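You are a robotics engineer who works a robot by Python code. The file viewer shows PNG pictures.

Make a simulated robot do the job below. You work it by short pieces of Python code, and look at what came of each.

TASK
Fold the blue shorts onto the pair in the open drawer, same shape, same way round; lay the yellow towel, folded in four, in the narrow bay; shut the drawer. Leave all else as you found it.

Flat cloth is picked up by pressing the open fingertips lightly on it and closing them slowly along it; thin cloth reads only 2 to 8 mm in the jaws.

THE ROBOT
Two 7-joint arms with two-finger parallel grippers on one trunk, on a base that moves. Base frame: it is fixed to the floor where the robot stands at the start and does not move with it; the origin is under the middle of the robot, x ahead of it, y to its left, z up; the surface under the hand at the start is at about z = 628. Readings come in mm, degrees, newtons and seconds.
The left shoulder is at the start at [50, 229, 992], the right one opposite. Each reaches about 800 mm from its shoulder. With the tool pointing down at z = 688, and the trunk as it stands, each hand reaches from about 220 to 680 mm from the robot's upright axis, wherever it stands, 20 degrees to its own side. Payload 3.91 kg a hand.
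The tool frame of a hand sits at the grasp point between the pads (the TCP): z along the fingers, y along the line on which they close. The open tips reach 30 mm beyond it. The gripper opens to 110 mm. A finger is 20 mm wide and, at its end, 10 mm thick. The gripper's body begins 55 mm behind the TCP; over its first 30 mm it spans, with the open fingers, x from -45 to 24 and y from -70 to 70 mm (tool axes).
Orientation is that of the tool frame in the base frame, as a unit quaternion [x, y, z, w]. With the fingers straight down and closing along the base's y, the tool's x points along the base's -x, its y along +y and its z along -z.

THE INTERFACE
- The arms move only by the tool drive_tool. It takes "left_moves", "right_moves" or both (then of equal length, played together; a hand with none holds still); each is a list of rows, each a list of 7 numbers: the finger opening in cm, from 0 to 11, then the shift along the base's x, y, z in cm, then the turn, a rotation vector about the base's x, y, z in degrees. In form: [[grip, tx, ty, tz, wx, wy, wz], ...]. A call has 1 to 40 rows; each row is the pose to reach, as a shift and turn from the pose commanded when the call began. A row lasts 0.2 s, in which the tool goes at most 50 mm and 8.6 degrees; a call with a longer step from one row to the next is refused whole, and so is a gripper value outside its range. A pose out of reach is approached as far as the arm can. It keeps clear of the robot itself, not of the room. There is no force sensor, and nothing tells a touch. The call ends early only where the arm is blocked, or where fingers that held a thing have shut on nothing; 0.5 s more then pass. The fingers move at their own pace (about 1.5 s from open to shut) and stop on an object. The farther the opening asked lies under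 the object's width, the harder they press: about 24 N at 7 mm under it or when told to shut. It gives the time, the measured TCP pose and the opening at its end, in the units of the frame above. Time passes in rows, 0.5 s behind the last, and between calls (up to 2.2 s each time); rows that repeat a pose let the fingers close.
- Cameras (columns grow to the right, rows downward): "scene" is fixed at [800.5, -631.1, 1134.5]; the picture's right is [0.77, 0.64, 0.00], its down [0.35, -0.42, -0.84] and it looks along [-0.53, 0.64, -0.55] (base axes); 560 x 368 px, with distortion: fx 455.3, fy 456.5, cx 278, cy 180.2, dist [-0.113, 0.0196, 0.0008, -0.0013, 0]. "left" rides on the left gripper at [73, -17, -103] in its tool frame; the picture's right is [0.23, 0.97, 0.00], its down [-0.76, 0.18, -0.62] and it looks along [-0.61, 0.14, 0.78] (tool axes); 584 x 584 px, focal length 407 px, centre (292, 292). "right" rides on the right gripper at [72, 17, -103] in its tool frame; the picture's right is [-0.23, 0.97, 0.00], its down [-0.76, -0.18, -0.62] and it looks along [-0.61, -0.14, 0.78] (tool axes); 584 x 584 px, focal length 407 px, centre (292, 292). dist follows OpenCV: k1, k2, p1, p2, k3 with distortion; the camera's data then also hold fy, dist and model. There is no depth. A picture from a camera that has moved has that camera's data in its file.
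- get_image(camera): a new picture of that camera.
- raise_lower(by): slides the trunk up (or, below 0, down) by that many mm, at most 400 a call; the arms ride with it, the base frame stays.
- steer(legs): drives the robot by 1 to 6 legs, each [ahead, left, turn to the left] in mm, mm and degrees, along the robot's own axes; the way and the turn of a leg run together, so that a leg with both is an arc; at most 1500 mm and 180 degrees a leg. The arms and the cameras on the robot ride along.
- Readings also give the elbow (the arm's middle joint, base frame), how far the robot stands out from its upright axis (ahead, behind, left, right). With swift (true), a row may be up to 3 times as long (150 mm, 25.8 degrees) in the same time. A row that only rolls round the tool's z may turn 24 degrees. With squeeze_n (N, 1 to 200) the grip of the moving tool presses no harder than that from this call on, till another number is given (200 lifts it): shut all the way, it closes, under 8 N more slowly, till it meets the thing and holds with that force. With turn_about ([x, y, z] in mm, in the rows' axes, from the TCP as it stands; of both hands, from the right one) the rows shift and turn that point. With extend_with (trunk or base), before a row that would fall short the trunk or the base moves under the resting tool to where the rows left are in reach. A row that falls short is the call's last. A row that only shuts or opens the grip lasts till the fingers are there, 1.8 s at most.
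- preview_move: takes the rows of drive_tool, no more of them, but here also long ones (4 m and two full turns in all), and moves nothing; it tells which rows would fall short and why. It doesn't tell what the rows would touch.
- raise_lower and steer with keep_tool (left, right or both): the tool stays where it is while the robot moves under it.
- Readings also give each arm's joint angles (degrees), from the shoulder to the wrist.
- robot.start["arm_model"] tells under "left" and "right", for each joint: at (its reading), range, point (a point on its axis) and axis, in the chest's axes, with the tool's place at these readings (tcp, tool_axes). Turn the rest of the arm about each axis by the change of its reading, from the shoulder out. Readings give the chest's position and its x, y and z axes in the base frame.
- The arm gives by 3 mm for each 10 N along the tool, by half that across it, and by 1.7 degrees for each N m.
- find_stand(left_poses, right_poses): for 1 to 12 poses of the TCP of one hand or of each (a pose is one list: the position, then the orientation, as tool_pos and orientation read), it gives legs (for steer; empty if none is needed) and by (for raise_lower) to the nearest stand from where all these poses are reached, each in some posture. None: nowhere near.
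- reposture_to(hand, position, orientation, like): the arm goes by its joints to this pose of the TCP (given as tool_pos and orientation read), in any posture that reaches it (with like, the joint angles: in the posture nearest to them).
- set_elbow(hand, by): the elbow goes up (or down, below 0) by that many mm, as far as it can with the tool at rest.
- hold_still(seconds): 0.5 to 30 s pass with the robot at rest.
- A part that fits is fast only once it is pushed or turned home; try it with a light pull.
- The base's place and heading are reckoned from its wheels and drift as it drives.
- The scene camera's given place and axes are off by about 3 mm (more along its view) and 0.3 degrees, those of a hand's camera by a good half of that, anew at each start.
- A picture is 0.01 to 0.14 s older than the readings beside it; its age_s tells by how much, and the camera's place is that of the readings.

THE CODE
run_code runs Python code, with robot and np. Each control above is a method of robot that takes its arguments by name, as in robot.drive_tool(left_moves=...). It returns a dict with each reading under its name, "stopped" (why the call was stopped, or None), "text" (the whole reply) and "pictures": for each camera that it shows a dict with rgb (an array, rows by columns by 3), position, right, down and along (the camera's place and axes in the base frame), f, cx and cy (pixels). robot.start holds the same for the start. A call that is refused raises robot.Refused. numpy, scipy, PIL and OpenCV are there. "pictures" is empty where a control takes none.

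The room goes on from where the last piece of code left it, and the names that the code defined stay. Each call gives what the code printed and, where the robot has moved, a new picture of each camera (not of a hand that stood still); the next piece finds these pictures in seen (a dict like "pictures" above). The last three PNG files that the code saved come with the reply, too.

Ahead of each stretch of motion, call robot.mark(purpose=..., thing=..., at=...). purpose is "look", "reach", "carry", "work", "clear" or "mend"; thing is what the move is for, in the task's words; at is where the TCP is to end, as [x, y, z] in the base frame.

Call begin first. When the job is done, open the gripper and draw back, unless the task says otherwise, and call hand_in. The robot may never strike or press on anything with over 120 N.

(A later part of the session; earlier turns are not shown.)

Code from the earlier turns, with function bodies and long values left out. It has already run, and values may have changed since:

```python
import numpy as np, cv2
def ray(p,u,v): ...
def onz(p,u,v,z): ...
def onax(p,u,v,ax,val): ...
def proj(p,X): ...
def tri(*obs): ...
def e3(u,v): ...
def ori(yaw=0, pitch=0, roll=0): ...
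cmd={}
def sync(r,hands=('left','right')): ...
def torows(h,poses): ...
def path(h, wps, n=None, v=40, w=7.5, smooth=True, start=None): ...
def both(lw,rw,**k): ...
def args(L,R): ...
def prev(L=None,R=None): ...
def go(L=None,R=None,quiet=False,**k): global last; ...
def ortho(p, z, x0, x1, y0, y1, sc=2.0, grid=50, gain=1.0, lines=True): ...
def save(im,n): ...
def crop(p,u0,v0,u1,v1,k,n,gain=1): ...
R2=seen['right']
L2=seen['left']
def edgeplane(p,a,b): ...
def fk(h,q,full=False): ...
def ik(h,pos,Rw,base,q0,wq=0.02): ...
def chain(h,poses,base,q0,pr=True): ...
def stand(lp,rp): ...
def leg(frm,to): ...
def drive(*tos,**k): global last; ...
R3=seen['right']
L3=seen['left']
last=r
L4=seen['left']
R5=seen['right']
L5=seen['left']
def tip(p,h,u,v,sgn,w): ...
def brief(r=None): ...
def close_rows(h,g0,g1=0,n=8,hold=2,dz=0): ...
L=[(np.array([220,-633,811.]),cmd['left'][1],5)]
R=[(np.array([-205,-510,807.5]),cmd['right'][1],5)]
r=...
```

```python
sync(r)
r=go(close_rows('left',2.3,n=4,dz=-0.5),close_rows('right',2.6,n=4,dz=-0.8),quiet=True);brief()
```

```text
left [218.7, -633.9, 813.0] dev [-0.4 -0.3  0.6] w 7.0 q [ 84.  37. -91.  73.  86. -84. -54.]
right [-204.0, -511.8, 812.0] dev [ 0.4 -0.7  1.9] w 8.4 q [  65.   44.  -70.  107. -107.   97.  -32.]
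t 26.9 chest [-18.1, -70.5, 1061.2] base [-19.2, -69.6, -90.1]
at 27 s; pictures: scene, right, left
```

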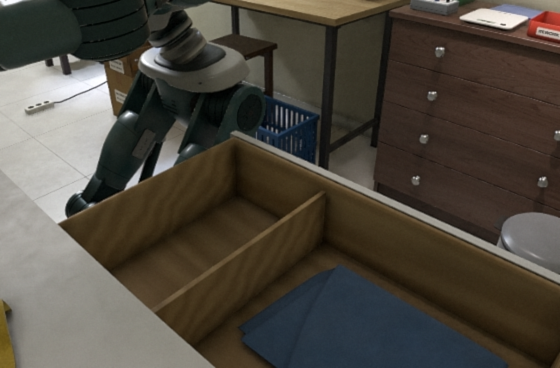

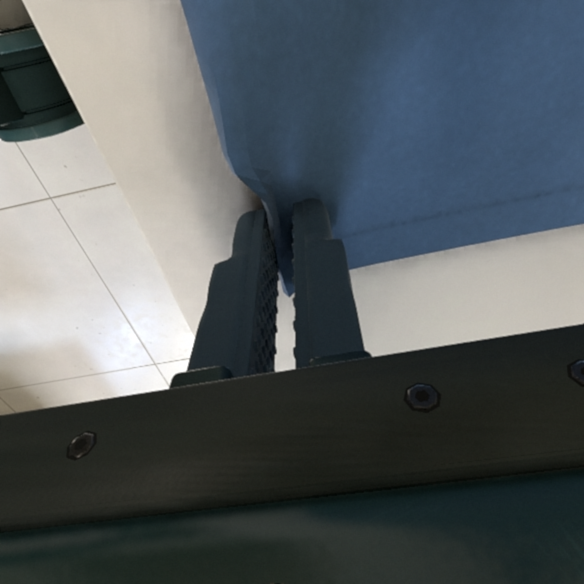

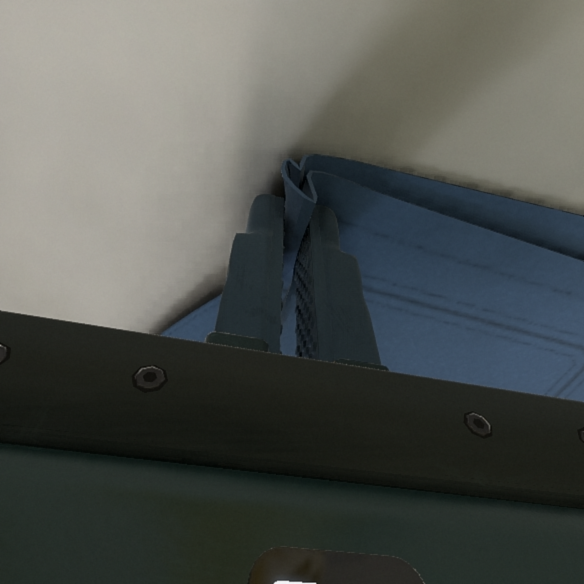

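```python
ZT=781
def foldpose(ys,th,rL=150,rR=270,k=0.98):
    c,s_=np.cos(np.radians(th)),np.sin(np.radians(th))
    return np.array([219,ys-3+k*rL*c,ZT+32+k*rL*s_]),np.array([-204,ys+k*rR*c,ZT+32+k*rR*s_])
W=[foldpose(-778,12),foldpose(-755,28),foldpose(-700,42),foldpose(-620,50),foldpose(-540,54)]
print(W)
RD=ori(-180)
L,R=both([(a,RD,0) for a,b in W],[(b,RD,0) for a,b in W],v=20)
print(len(L));p=robot.preview_move(**args(L,R)); print(p['text'])
if 'every row' in p['text']:
    robot.mark(purpose="work",thing="the blue shorts",at=list(W[-1][1]))
    r=go(L,R,quiet=True);brief()
```

```text
[(array([ 219. , -637.2,  843.6]), array([-204. , -519.2,  868. ])), (array([ 219. , -628.2,  882. ]), array([-204. , -521.4,  937.2])), (array([ 219. , -593.8,  911.4]), array([-204. , -503.4,  990.1])), (array([ 219. , -528.5,  925.6]), array([-204. , -449.9, 1015.7])), (array([ 219. , -456.6,  931.9]), array([-204. , -384.5, 1027.1]))]
19
every row is in reach
left [218.7, -457.0, 931.0] dev [-0.3 -0.4 -0.9] w 6.5 q [ 96.  60. -85. 120.  98. -98. -29.]
right [-204.4, -385.2, 1026.0] dev [-0.4 -0.7 -1.1] w 2.9 q [107.  53. -75. 126. -63. 106. -11.]
t 31.1 chest [-18.1, -71.3, 1060.2] base [-19.2, -69.6, -90.1]
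at 31 s; pictures: scene, right, left
```

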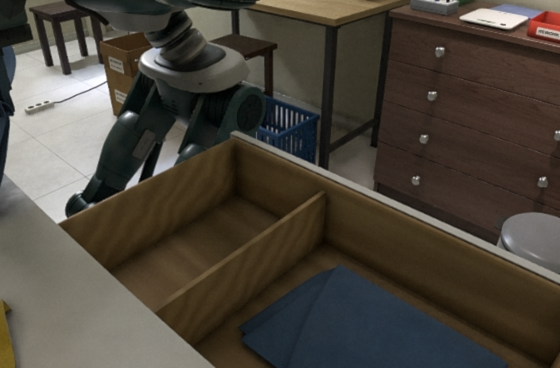

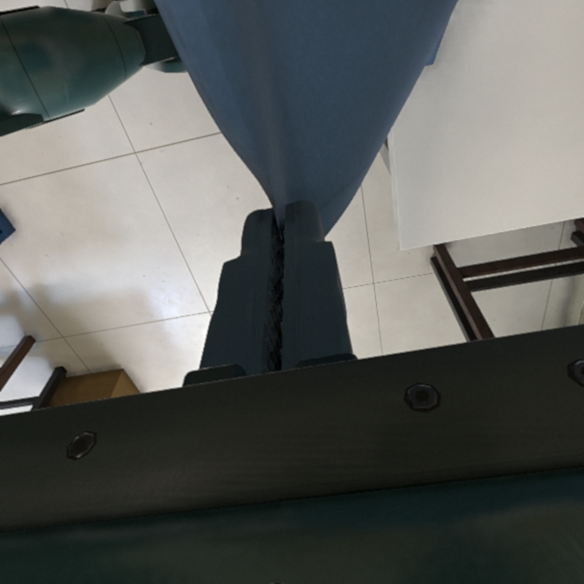

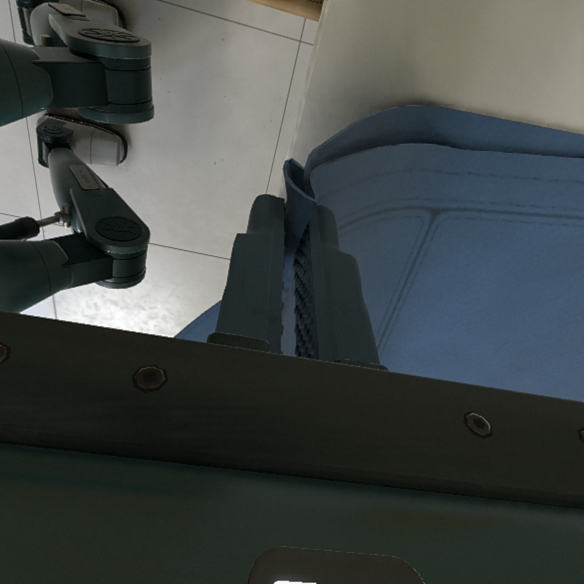

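```python
R6=seen['right'];L6=seen['left']
for z in (785,795): print('seamT',onz(L6,432,212,z),'seam far',onz(L6,380,345,z),'waist edge',onz(L6,583,157,z), 'R cloth',onz(R6,433,63,z))
print('knee',[onz(L6,152,75,z) for z in (350,400,450)],[onz(L6,148,245,z) for z in (350,400,450)],'toe',onz(L6,128,145,0))
save(ortho(L6,785,-200,320,-850,-380,2,gain=1.6),'a.png')
crop(R6,150,0,500,300,3,'b.png',1.7)
crop(seen['scene'],0,0,120,240,5,'c.png',2.5)
```

```text
seamT [ 186.3 -561.7  785. ] seam far [  57.6 -573.2  785. ] waist edge [ 242.5 -636.3  785. ] R cloth [-207.8 -491.   785. ]
seamT [ 190.5 -556.9  795. ] seam far [  66.9 -567.9  795. ] waist edge [ 244.4 -628.5  795. ] R cloth [-205.6 -488.4  795. ]
knee [array([ 121. , -260.6,  350. ]), array([ 133.3, -273.8,  400. ]), array([ 145.6, -286.9,  450. ])] [array([-187.6, -258.9,  350. ]), array([-152.8, -272.1,  400. ]), array([-118. , -285.4,  450. ])] toe [-141.1 -112.5    0. ]
at 31 s; pictures: a.png, b.png, c.png
```

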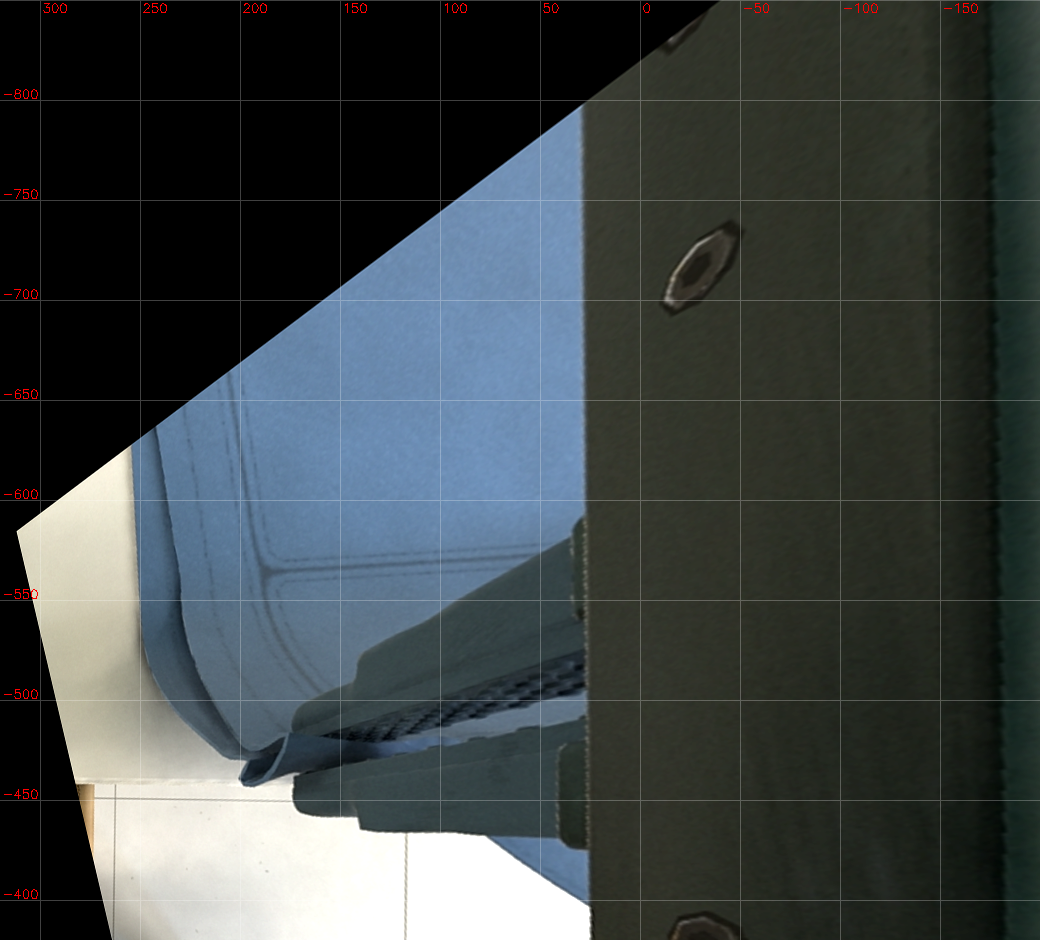

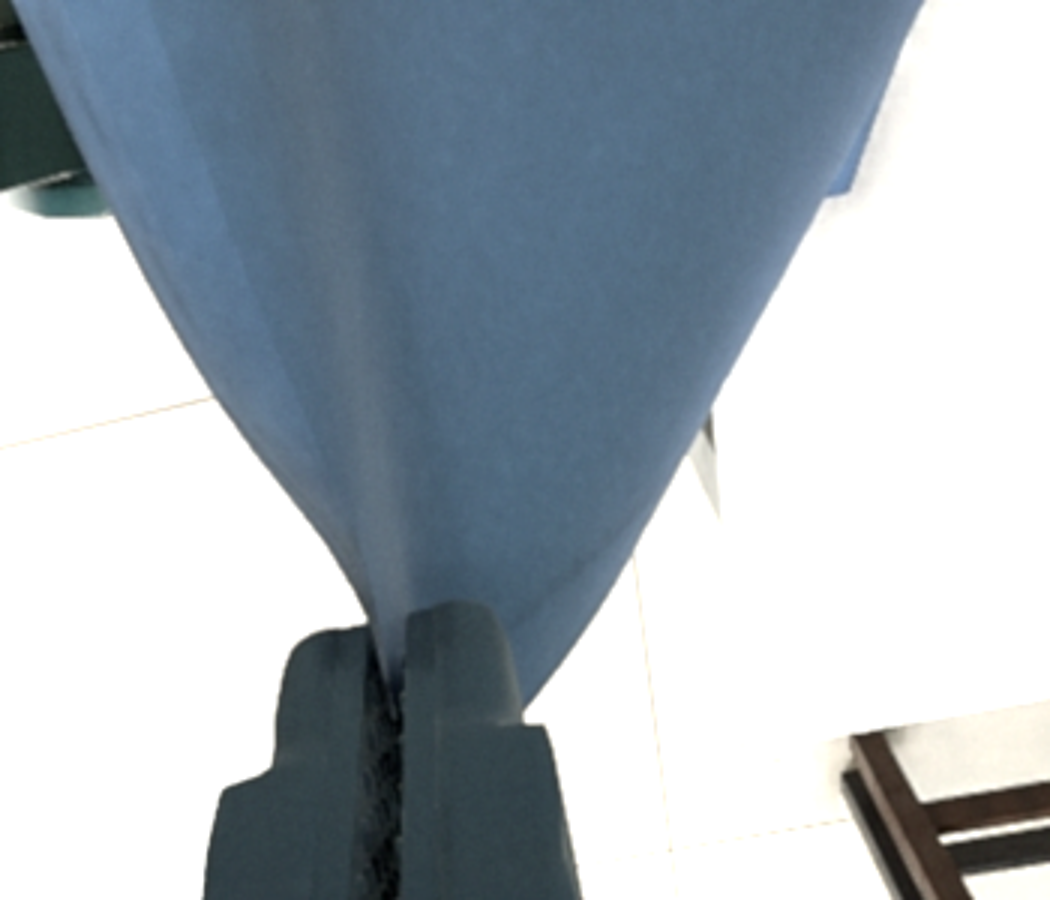

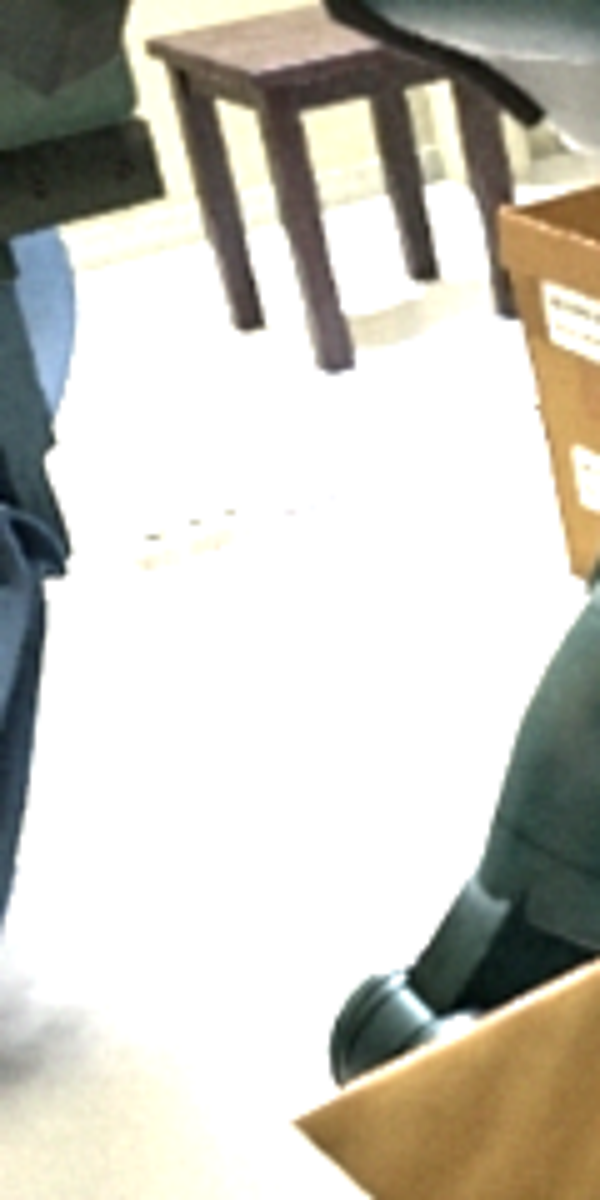

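```python
T0=np.array([186,-561.]);a=np.radians(5.1);U=np.array([np.cos(a),np.sin(a)]);N=np.array([np.sin(a),-np.cos(a)])
def fp(al,rad,h): return np.r_[T0+al*U+rad*N,ZT+32+h]
RD5=ori(-177)
L,R=both([(fp(36,-50,135),None,0),(fp(36,5,142),RD5,0)],[(fp(-389,-100,248),None,0),(fp(-389,5,258),RD5,0)],v=25)
p=robot.preview_move(**args(L,R)); print(len(L),p['text'])
if 'every row' in p['text']:
    robot.mark(purpose="work",thing="the blue shorts",at=list(R[-1][0]))
    r=go(L,R,quiet=True);brief()
    r=drive((-19,-245,-90.1),keep_tool='both')
```

```text
11 every row is in reach
left [221.9, -562.9, 954.1] dev [-0.4 -0.1 -0.9] w 6.5 q [  97.   47.  -84.   93.   95. -100.  -40.]
right [-201.2, -601.3, 1069.3] dev [-0.2 -0.7 -1.7] w 2.9 q [113.  29. -92.  70. -74. 106. -50.]
t 34.2 chest [-18.1, -71.1, 1062.2] base [-19.2, -69.6, -90.1]
[[175.3993837849175, 0.5061302907611904, 0.0]]
t: 38.2
left_tool_pos: [221.6, -563.2, 954.1]
left_orientation: [1.0, 0.024, 0.002, -0.001]
left_width: 6.5
left_joint angles: [99.3, 66.9, -81.3, 133.2, 104.7, -100.2, -19.1]
left_elbow: [486.8, -436.0, 1087.0]
right_tool_pos: [-202.1, -600.1, 1069.9]
right_orientation: [1.0, 0.025, 0.003, -0.003]
right_width: 2.9
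right_joint angles: [120.3, 48.3, -86.8, 113.6, -60.1, 104.6, -23.3]
right_elbow: [-465.9, -484.0, 1173.9]
trunk travel left (down, up): [-282.0, 221.0]
robot x, y, heading: [-14.8, -243.6, -90.4]
stands out: [410.0, 300.0, 570.0, 510.0]
chest position: [-18.1, -246.2, 1061.9]
chest axes: [[-0.0049, -1.0, 0.0001], [1.0, -0.0049, 0.0], [0.0, 0.0001, 1.0]]
at 38 s; pictures: scene, right, left
```

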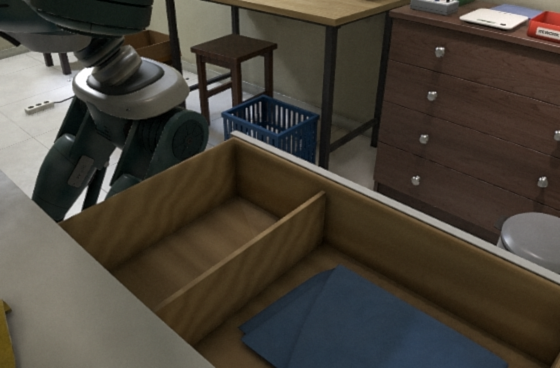

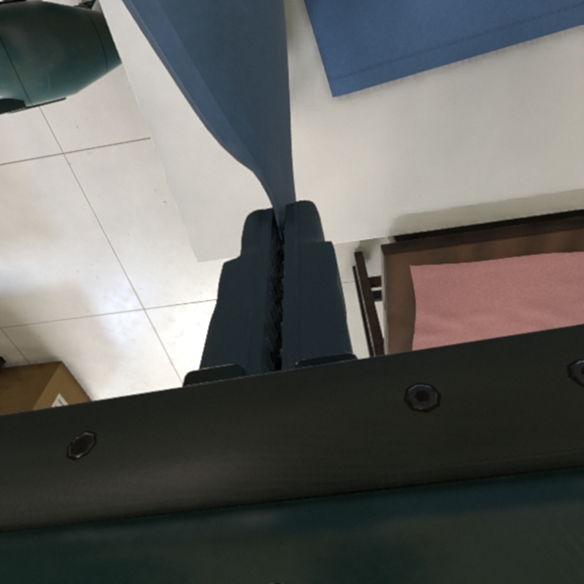

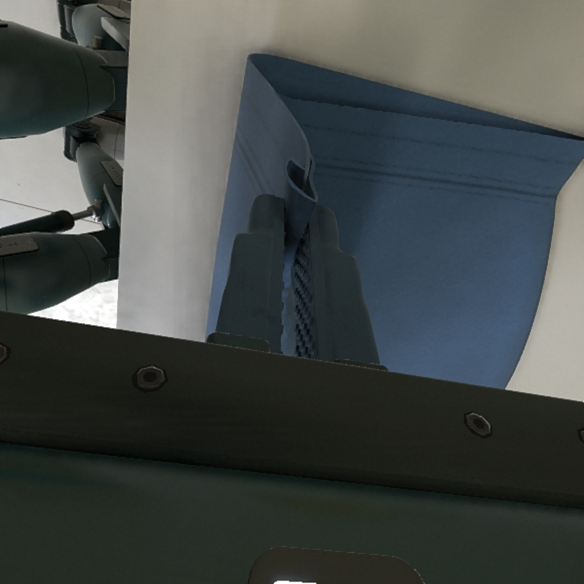

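```python
R7=seen['right'];L7=seen['left']
print('far waist corner',onz(L7,586,139,795),'band low',onz(L7,556,196,790),'fold',onz(L7,249,54,795))
print('far inner hem',onz(R7,333,97,786),'hem dir',onz(R7,583,27,786),'inseam',onz(R7,304,0,786))
save(np.hstack([ortho(L7,788,-50,320,-950,-420,1.6,gain=1.6),ortho(R7,786,-400,-50,-950,-420,1.6,gain=1.6)]),'a.png')
```

```text
far waist corner [ 262.3 -745.9  795. ] band low [ 222.6 -757.3  790. ] fold [ 249.6 -529.9  795. ]
far inner hem [-220.4 -631.9  786. ] hem dir [-203.9 -834.4  786. ] inseam [-147.3 -617.7  786. ]
at 38 s; pictures: a.png
```

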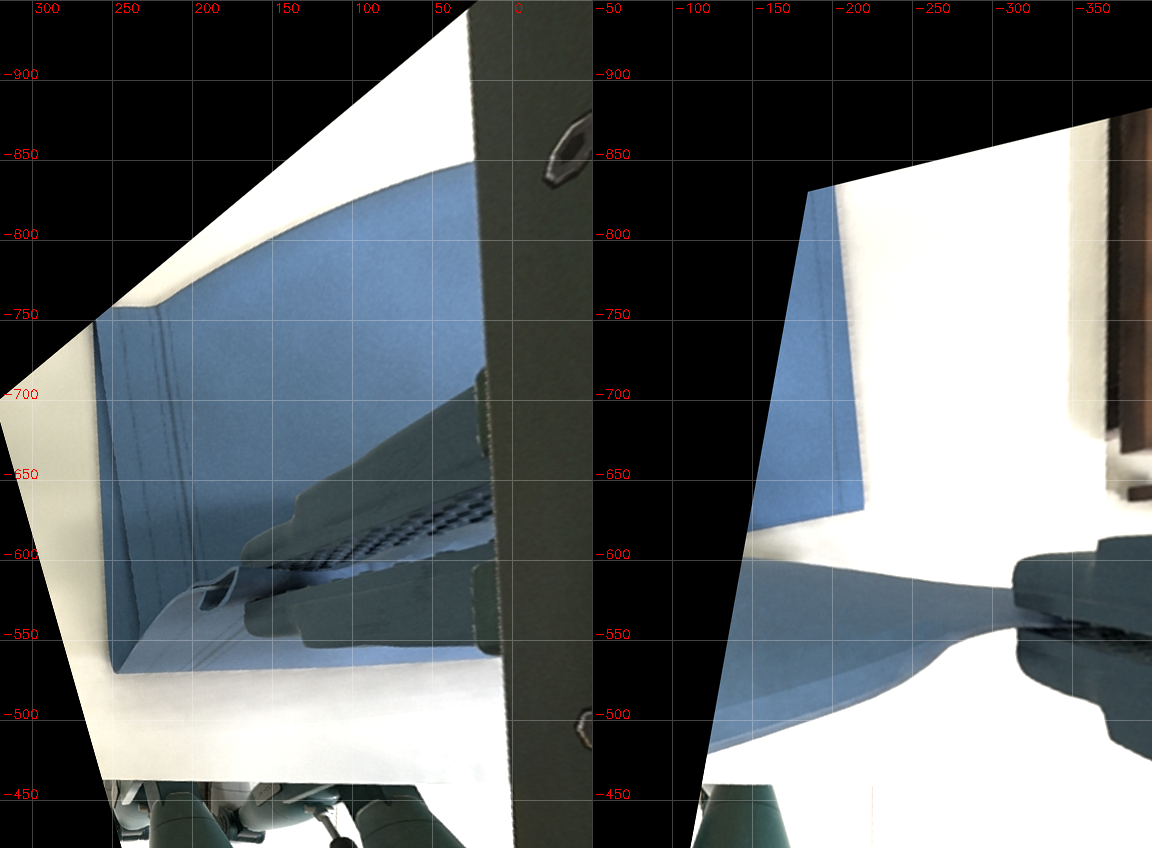

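```python
RL=ori(-175);RR=ori(-175,0,10)
L,R=both([(fp(36,60,128),None,0),(fp(36,115,92),None,0),(fp(36,150,50),None,0),(fp(37,168,16),RL,0)],
         [(fp(-389,105,235),None,0),(fp(-388,200,165),ori(-176,0,4),0),(fp(-387,262,85),ori(-175,0,8),0),(fp(-386,290,16),RR,0)],v=26)
p=robot.preview_move(**args(L,R)); print(len(L),p['text'],L[-1][0],R[-1][0])
if 'every row' in p['text']:
    robot.mark(purpose="work",thing="the blue shorts",at=list(R[-1][0]))
    r=go(L,R,quiet=True);brief()
```

```text
18 every row is in reach [ 237.8 -725.   829. ] [-172.7 -884.2  829. ]
left [237.4, -724.7, 829.2] dev [-0.4  0.3  0.2] w 6.7 q [ 84.  52. -90.  98.  86. -86. -39.]
right [-172.3, -883.6, 828.9] dev [ 0.4  0.6 -0.1] w 2.9 q [ 89.  18. -98.  54. -91.  74. -59.]
t 42.5 chest [-17.8, -246.1, 1062.7] base [-14.8, -243.4, -90.4]
at 43 s; pictures: scene, right, left
```

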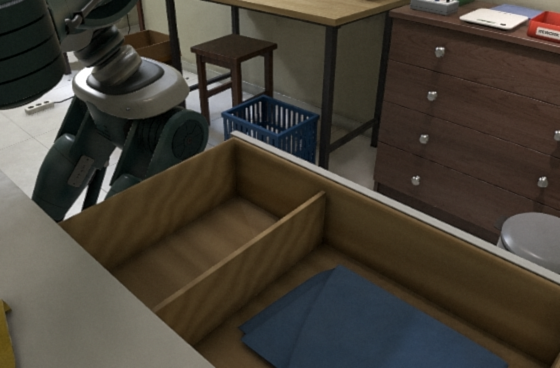

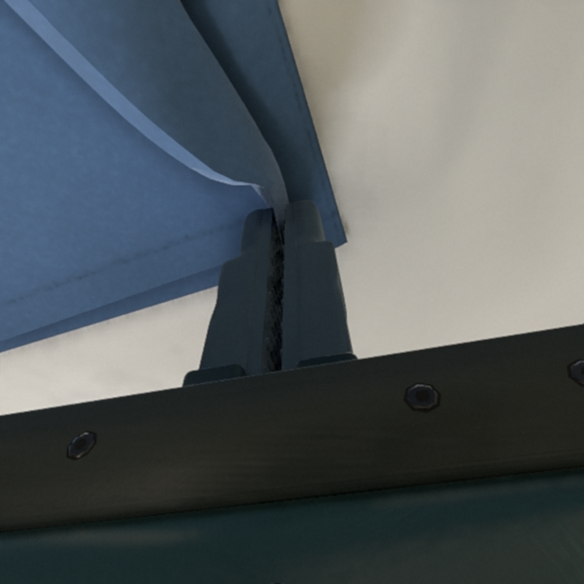

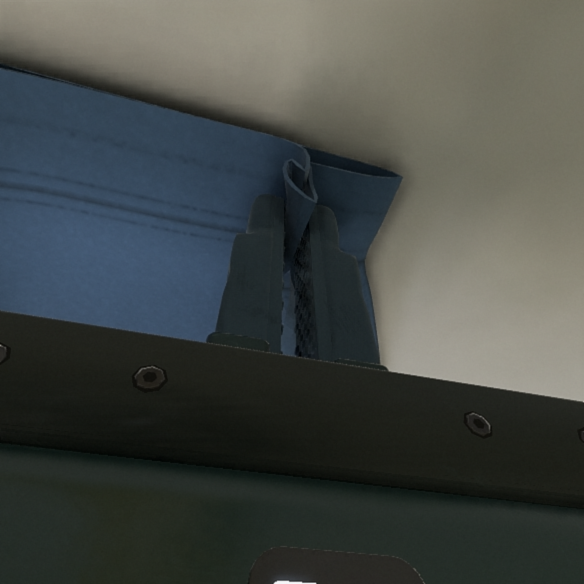

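```python
R8=seen['right'];L8=seen['left']
crop(R8,0,0,400,380,3,'a.png',1.8)
print('lower hem corner',onz(R8,346,241,790),'waist',onz(L8,403,177,795))
for z in (795,810,825,840): print(z,onz(R8,15,0,z),onz(R8,130,115,z),onz(R8,230,182,z),'|',onz(R8,182,0,z),onz(R8,270,140,z))
```

```text
lower hem corner [-188.6 -911.2  790. ] waist [ 264.  -757.5  795. ]
795 [ -93.2 -827.7  795. ] [-124.8 -845.4  795. ] [-151.8 -870.2  795. ] | [ -99.3 -869.3  795. ] [-140.4 -886.5  795. ]
810 [ -93.8 -832.9  810. ] [-122.  -848.6  810. ] [-146.1 -870.8  810. ] | [ -99.3 -870.   810. ] [-135.9 -885.4  810. ]
825 [ -94.4 -838.1  825. ] [-119.2 -851.9  825. ] [-140.4 -871.4  825. ] | [ -99.2 -870.7  825. ] [-131.4 -884.2  825. ]
840 [ -95.  -843.2  840. ] [-116.4 -855.2  840. ] [-134.7 -872.   840. ] | [ -99.2 -871.4  840. ] [-126.9 -883.   840. ]
at 43 s; pictures: a.png
```

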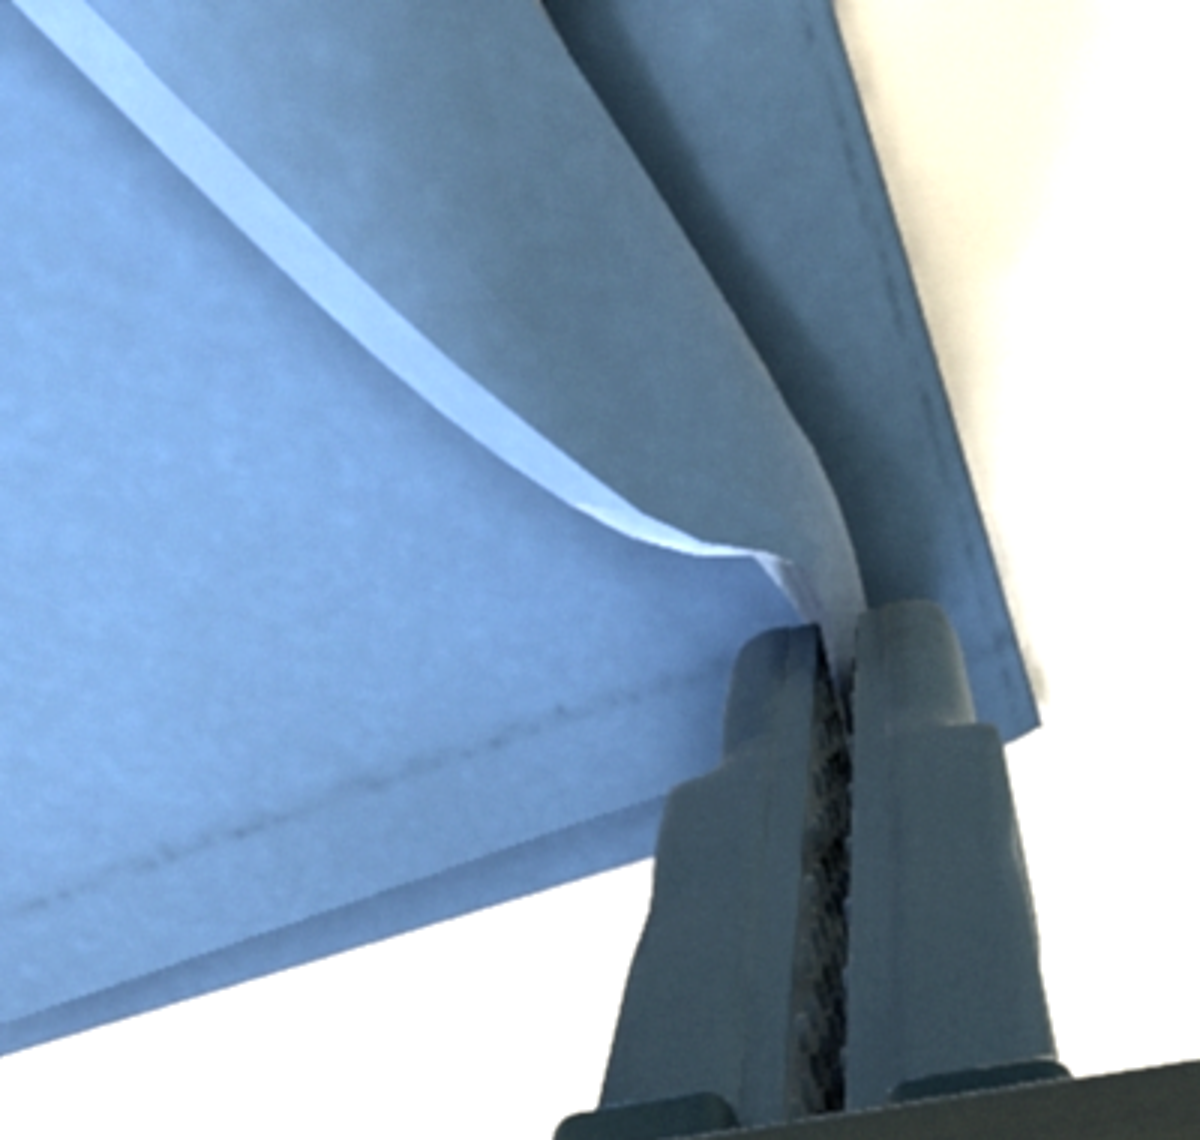

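```python
robot.mark(purpose="clear",thing="the blue shorts",at=[-90,-840,960])
pl,Rl,_=cmd['left'];pr,Rr,_=cmd['right']
L=[(pl+[0,-3,-3],Rl,1.5),(pl+[0,-8,-5],Rl,3),(pl+[1,-14,-4],Rl,4),(pl+[1,-20,2],Rl,4.5)]
R=[(pr+[0,-2,-3],Rr,1.5),(pr+[0,-6,-5],Rr,3),(pr+[0,-11,-4],Rr,4),(pr+[1,-15,2],Rr,4.5)]
L2_=path('left',[(pl+[0,-20,50],None,6),([200,-680,1010],ori(-178),9)],n=9,start=L[-1])
R2_=path('right',[(pr+[3,-10,50],None,6),([-90,-840,960],ori(-175,0,5),9)],n=9,start=R[-1])
L+=L2_;R+=R2_
p=robot.preview_move(**args(L,R)); print(p['text'])
if 'every row' in p['text']:
    r=go(L,R,quiet=True);brief()
```

```text
every row is in reach
left [199.9, -679.6, 1010.2] dev [-0.1  0.4  0.2] w 88.6 q [ 102.   49.  -80.  104.  103. -106.  -30.]
right [-90.0, -840.0, 960.6] dev [0.  0.  0.6] w 88.6 q [102.  11. -95.  56. -83.  91. -50.]
t 45.8 chest [-18.1, -245.9, 1061.8] base [-14.8, -243.5, -90.4]
at 46 s; pictures: scene, right, left
```

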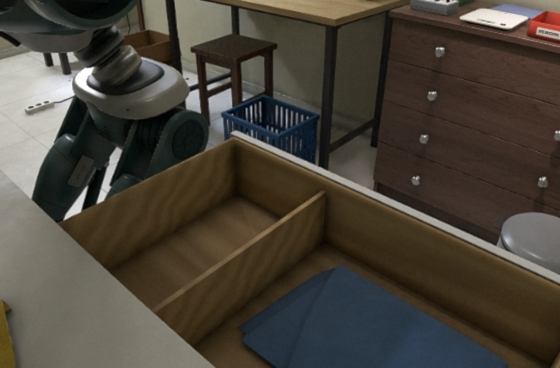

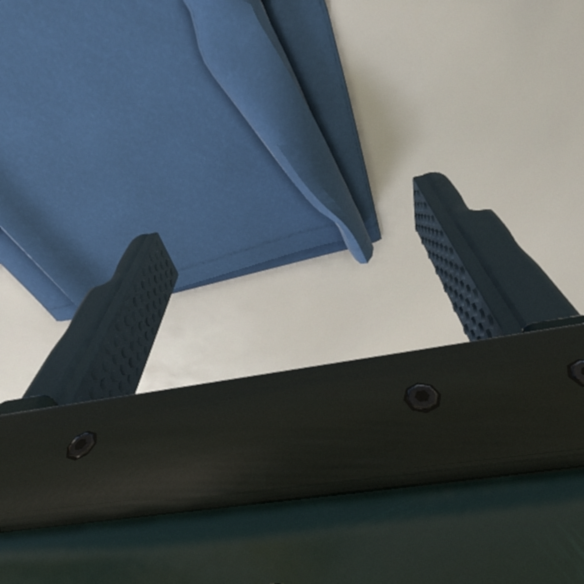

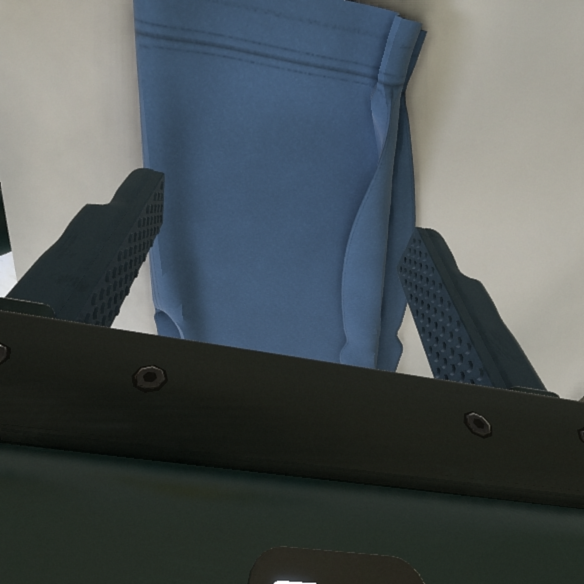

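```python
R9=seen['right'];L9=seen['left']
save(np.hstack([ortho(L9,795,-60,300,-950,-500,2.2,gain=1.7),ortho(R9,795,-260,20,-950,-500,2.2,gain=1.7)]),'a.png')
crop(L9,280,0,460,380,3,'b.png',1.8)
crop(R9,150,0,420,290,4,'c.png',1.8)
```

```text
at 46 s; pictures: a.png, b.png, c.png
```

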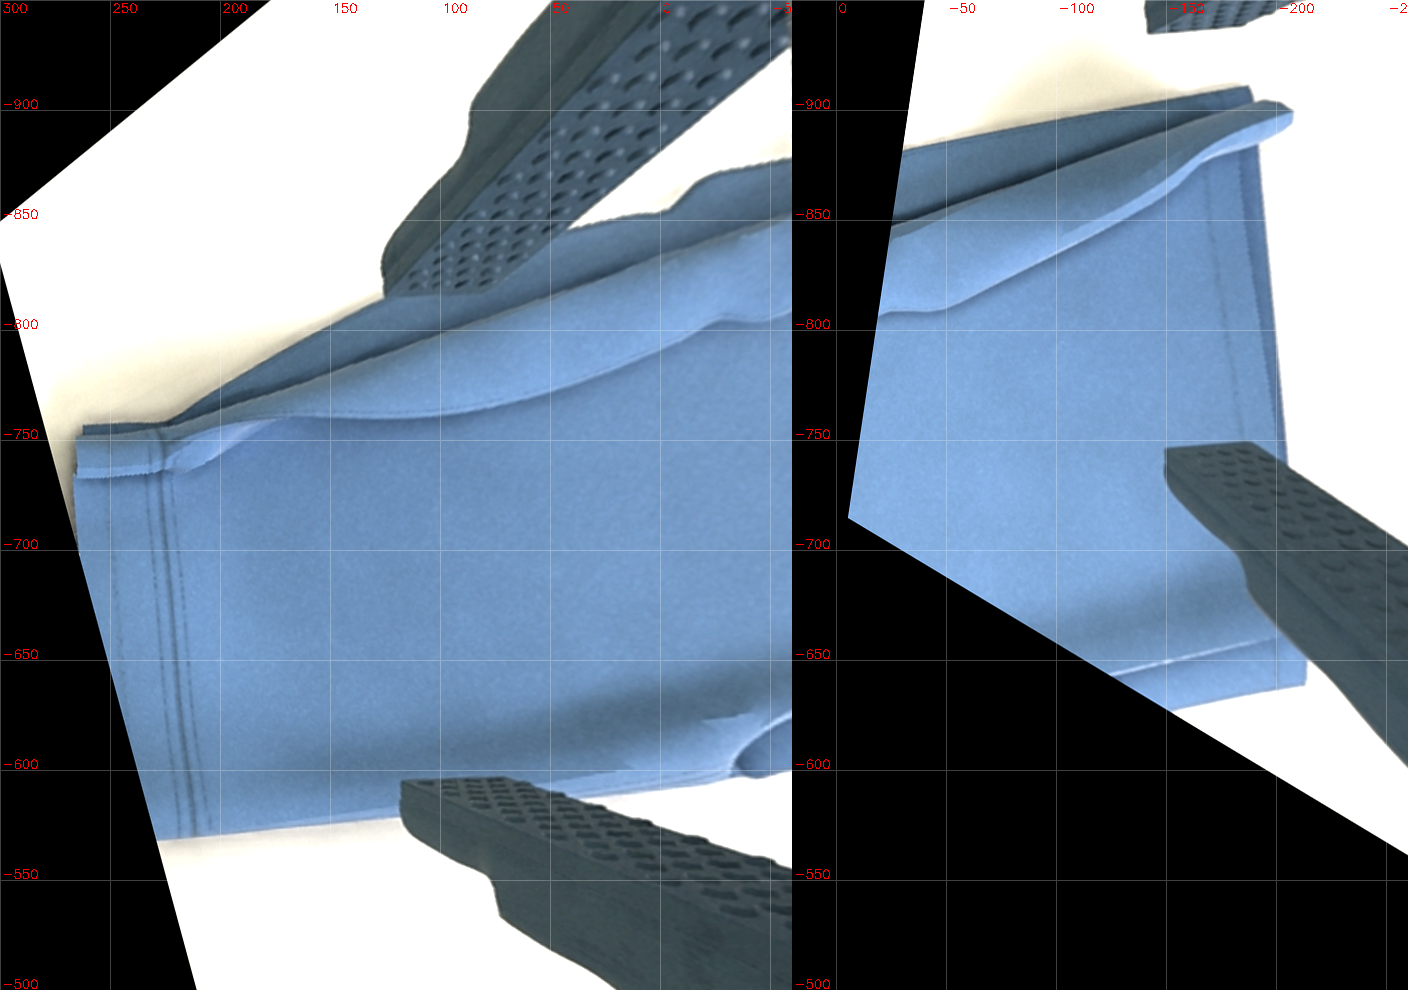

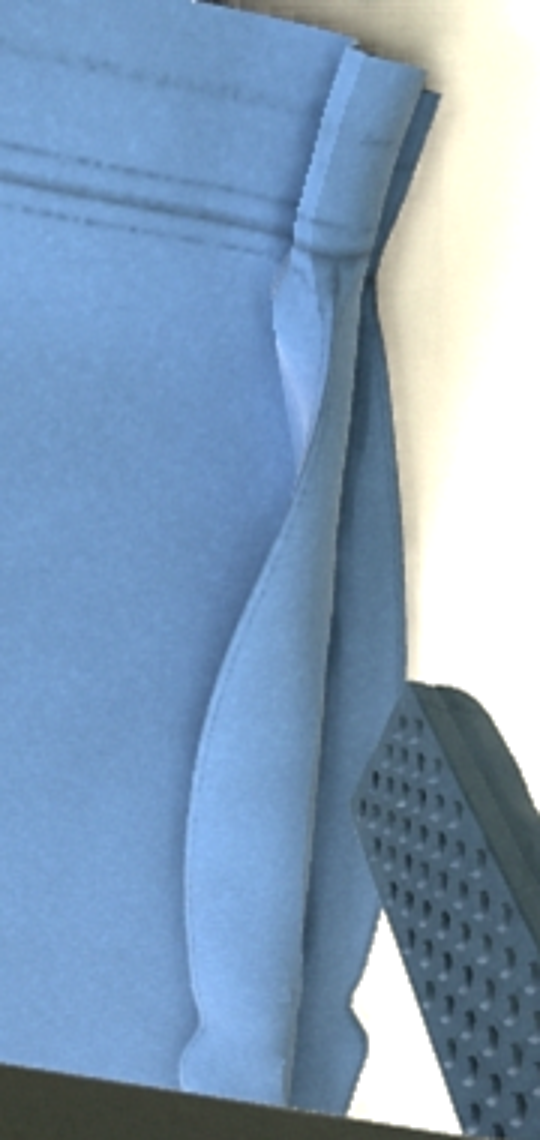

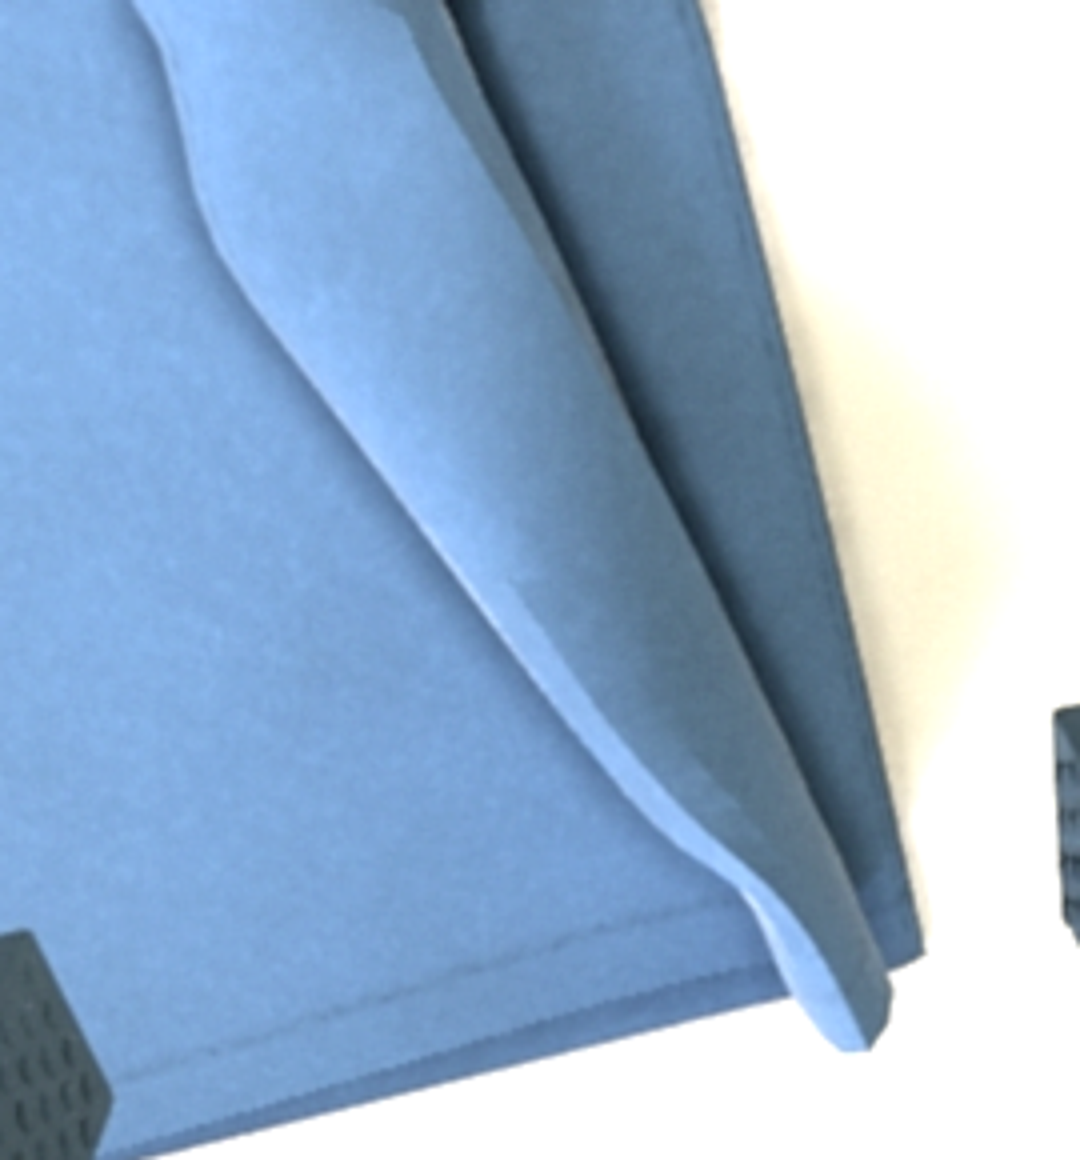

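```python
RLw=ori(-75,8);RRw=ori(-68,18)
def tcp_for_tip(xy,ztcp_equiv,R):
    # TCP so that the tip centre is at xy and its lowest edge is as low as an upright tool's with TCP at ztcp_equiv
    M=R.as_matrix();zv=M[:,2];low=30*(-zv[2])+10*abs(M[2,0])
    return np.array([xy[0]-30*zv[0],xy[1]-30*zv[1],ztcp_equiv-30+low])
l0=tcp_for_tip((178,-720),820,RLw);l1=tcp_for_tip((198,-825),819,RLw)
r0=tcp_for_tip((-70,-795),818,RRw);r1=tcp_for_tip((-38,-905),817,RRw)
L,R=both([(l0+[0,12,45],RLw,10),(l0,RLw,10)],[(r0+[-3,12,45],RRw,10),(r0,RRw,10)],v=30)
Lw=path('left',[(l1,None,None)],n=9,start=L[-1]);Rw=path('right',[(r1,None,None)],n=9,start=R[-1])
p=robot.preview_move(**args(L+Lw,R+Rw)); print(len(L),p['text'])
if 'every row' in p['text']:
    robot.mark(purpose="mend",thing="the rolled edge of the blue shorts",at=list(r0))
    r=go(L,R,quiet=True);brief()
```

```text
19 every row is in reach
left [177.1, -715.6, 821.2] dev [0.2 0.4 0.1] w 100.6 q [ 85.  46. -93. 106.  77. -82.  77.]
right [-73.5, -786.4, 819.8] dev [-0.   0.   0.2] w 100.6 q [  91.   23. -103.   88. -102.   65. -134.]
t 50.0 chest [-18.0, -246.1, 1061.0] base [-14.8, -243.4, -90.4]
at 50 s; pictures: scene, right, left
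```

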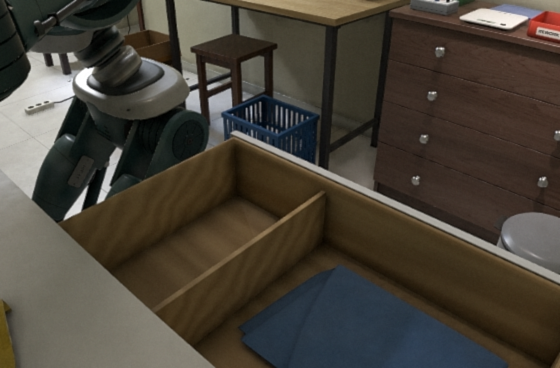

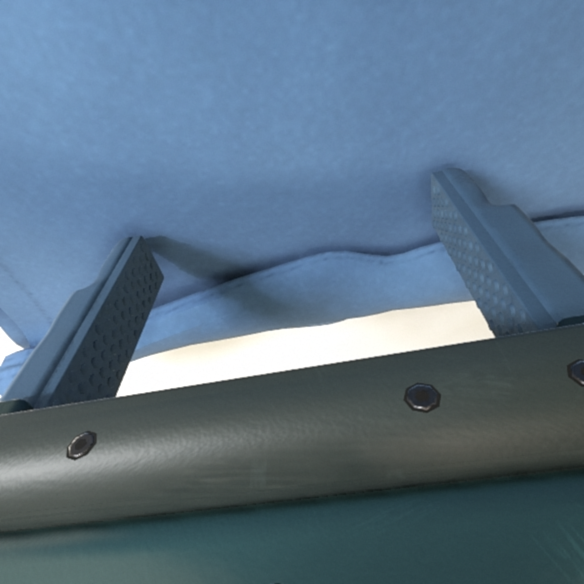

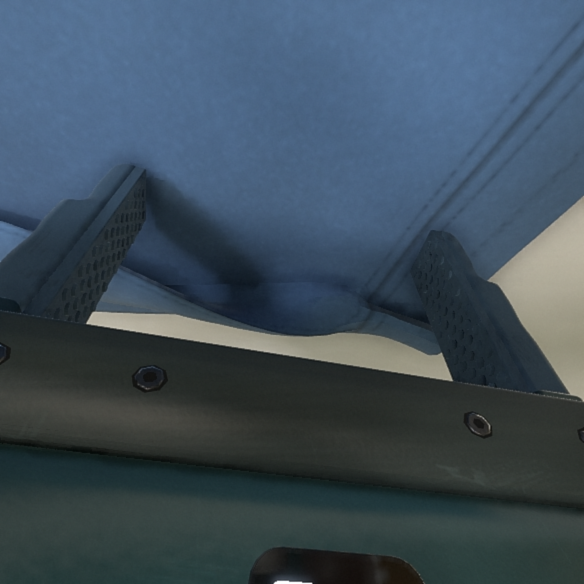

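```python
l2=l1+[0,20,90];r2=r1+[0,40,100]
Lw=path('left',[(l0+[1,-6,2],None,None),(l1+[0,0,1],None,None)],n=9);Rw=path('right',[(r0+[2,-6,2],None,None),(r1+[0,0,1],None,None)],n=9)
Lu=path('left',[(l1+[0,-3,35],None,None),([150,-680,980],ori(-85,0),9)],n=8,start=Lw[-1]);Ru=path('right',[(r1+[0,0,35],None,None),([-30,-790,950],ori(-82,5),9)],n=8,start=Rw[-1])
p=robot.preview_move(**args(Lw+Lu,Rw+Ru)); print(p['text'])
if 'every row' in p['text']:
    robot.mark(purpose="mend",thing="the rolled edge of the blue shorts",at=list(r1))
    r=go(Lw+Lu,Rw+Ru,quiet=True);brief()
```

```text
every row is in reach
left [150.4, -678.6, 980.1] dev [0.4 1.4 0.1] w 90.2 q [ 101.   43.  -84.  106.  101. -101.   69.]
right [-30.2, -789.6, 950.4] dev [-0.2  0.4  0.4] w 90.5 q [ 101.    9.  -94.   68.  -83.   89. -130.]
t 53.9 chest [-18.2, -245.8, 1062.5] base [-14.8, -243.5, -90.4]
at 54 s; pictures: scene, right, left
```

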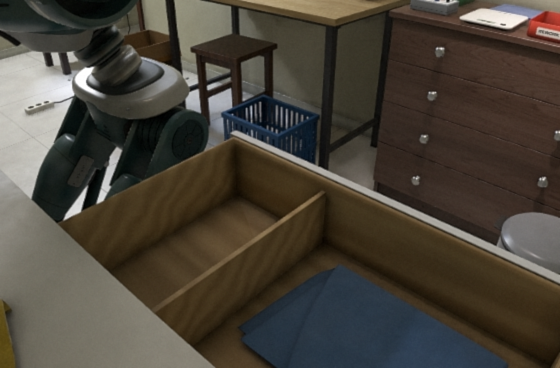

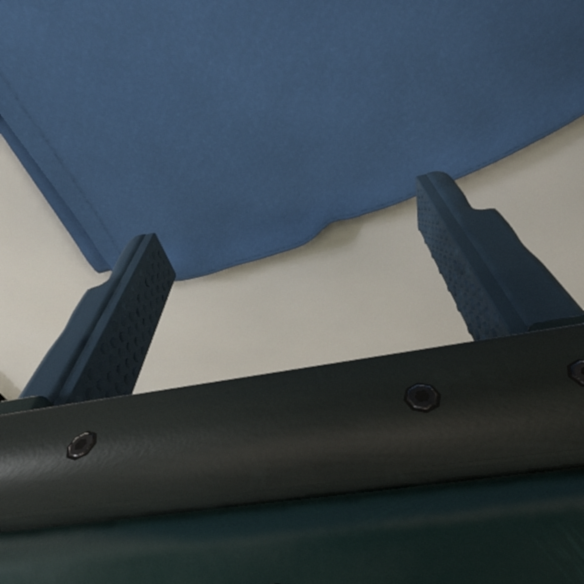

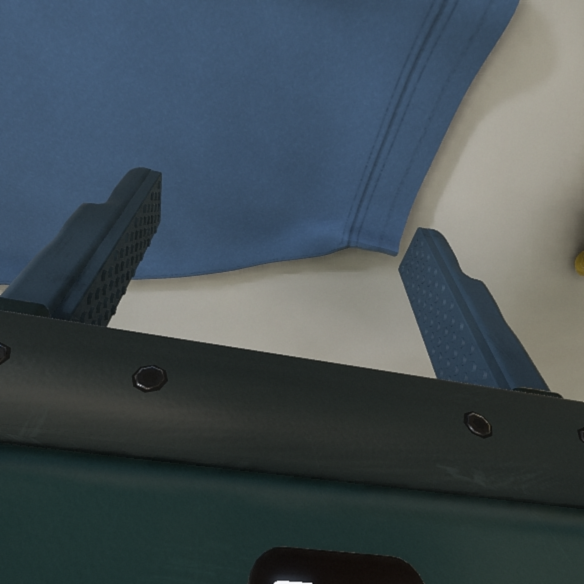

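```python
R10=seen['right'];L10=seen['left']
save(np.hstack([ortho(L10,790,-60,320,-1000,-500,2,gain=1.7),ortho(R10,790,-260,160,-1000,-500,2,gain=1.7)]),'a.png')
```

```text
at 54 s; pictures: a.png
```

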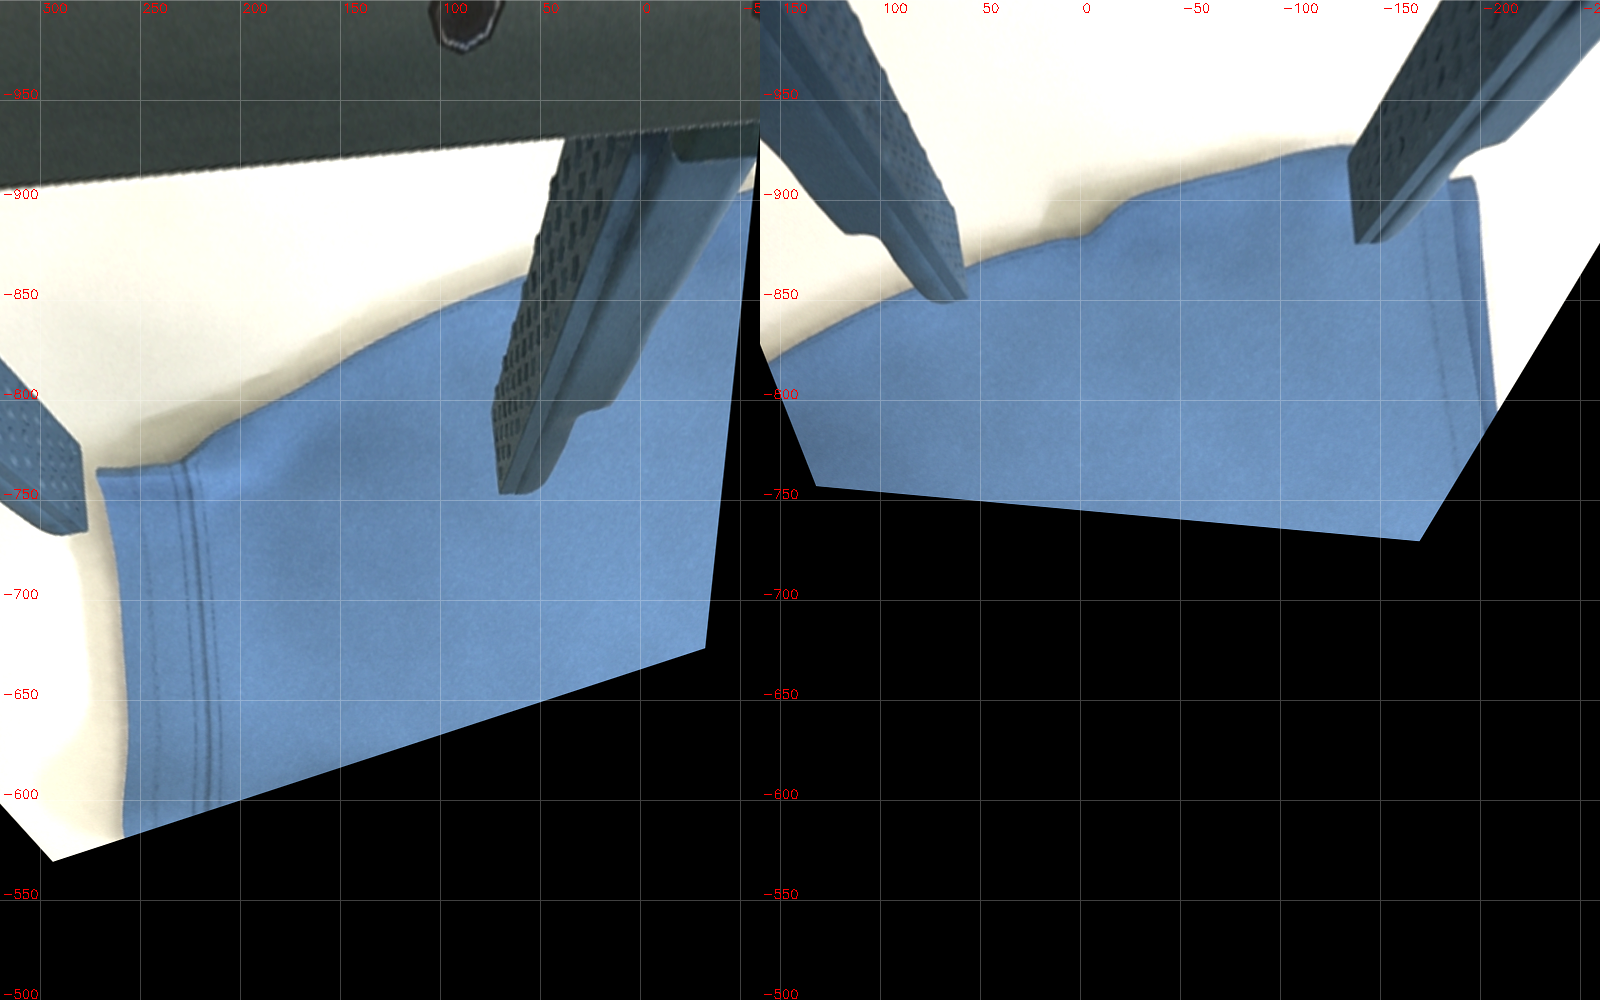

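```python
RLp=ori(-84.9,8);RRp=ori(-84.9,4)
gl=T0-206*U+55*N;gr=T0-206*U+247*N
lh=tcp_for_tip(gl,870,RLp);rh=tcp_for_tip(gr,870,RRp)
L,R=both([([40,-625,930],RLp,8.5),(lh,RLp,8)],[([-8,-815,915],RRp,8.5),(rh,RRp,8)],v=32)
p=robot.preview_move(**args(L,R)); print(len(L),p['text'],gl,gr)
if 'every row' in p['text']:
    robot.mark(purpose="reach",thing="the blue shorts",at=list(rh))
    r=go(L,R,quiet=True);brief()
```

```text
9 every row is in reach [ -14.3 -634.1] [   2.8 -825.3]
left [-14.7, -629.9, 871.0] dev [-0.   0.  -0.1] w 80.4 q [ 92.  17. -93. 110.  84. -88.  98.]
right [2.1, -823.1, 870.3] dev [-0.5  0.1 -0.3] w 81.6 q [  93.   -2.  -97.   49.  -86.   84. -134.]
t 56.1 chest [-18.0, -246.1, 1061.5] base [-14.8, -243.4, -90.4]
at 56 s; pictures: scene, right, left
```

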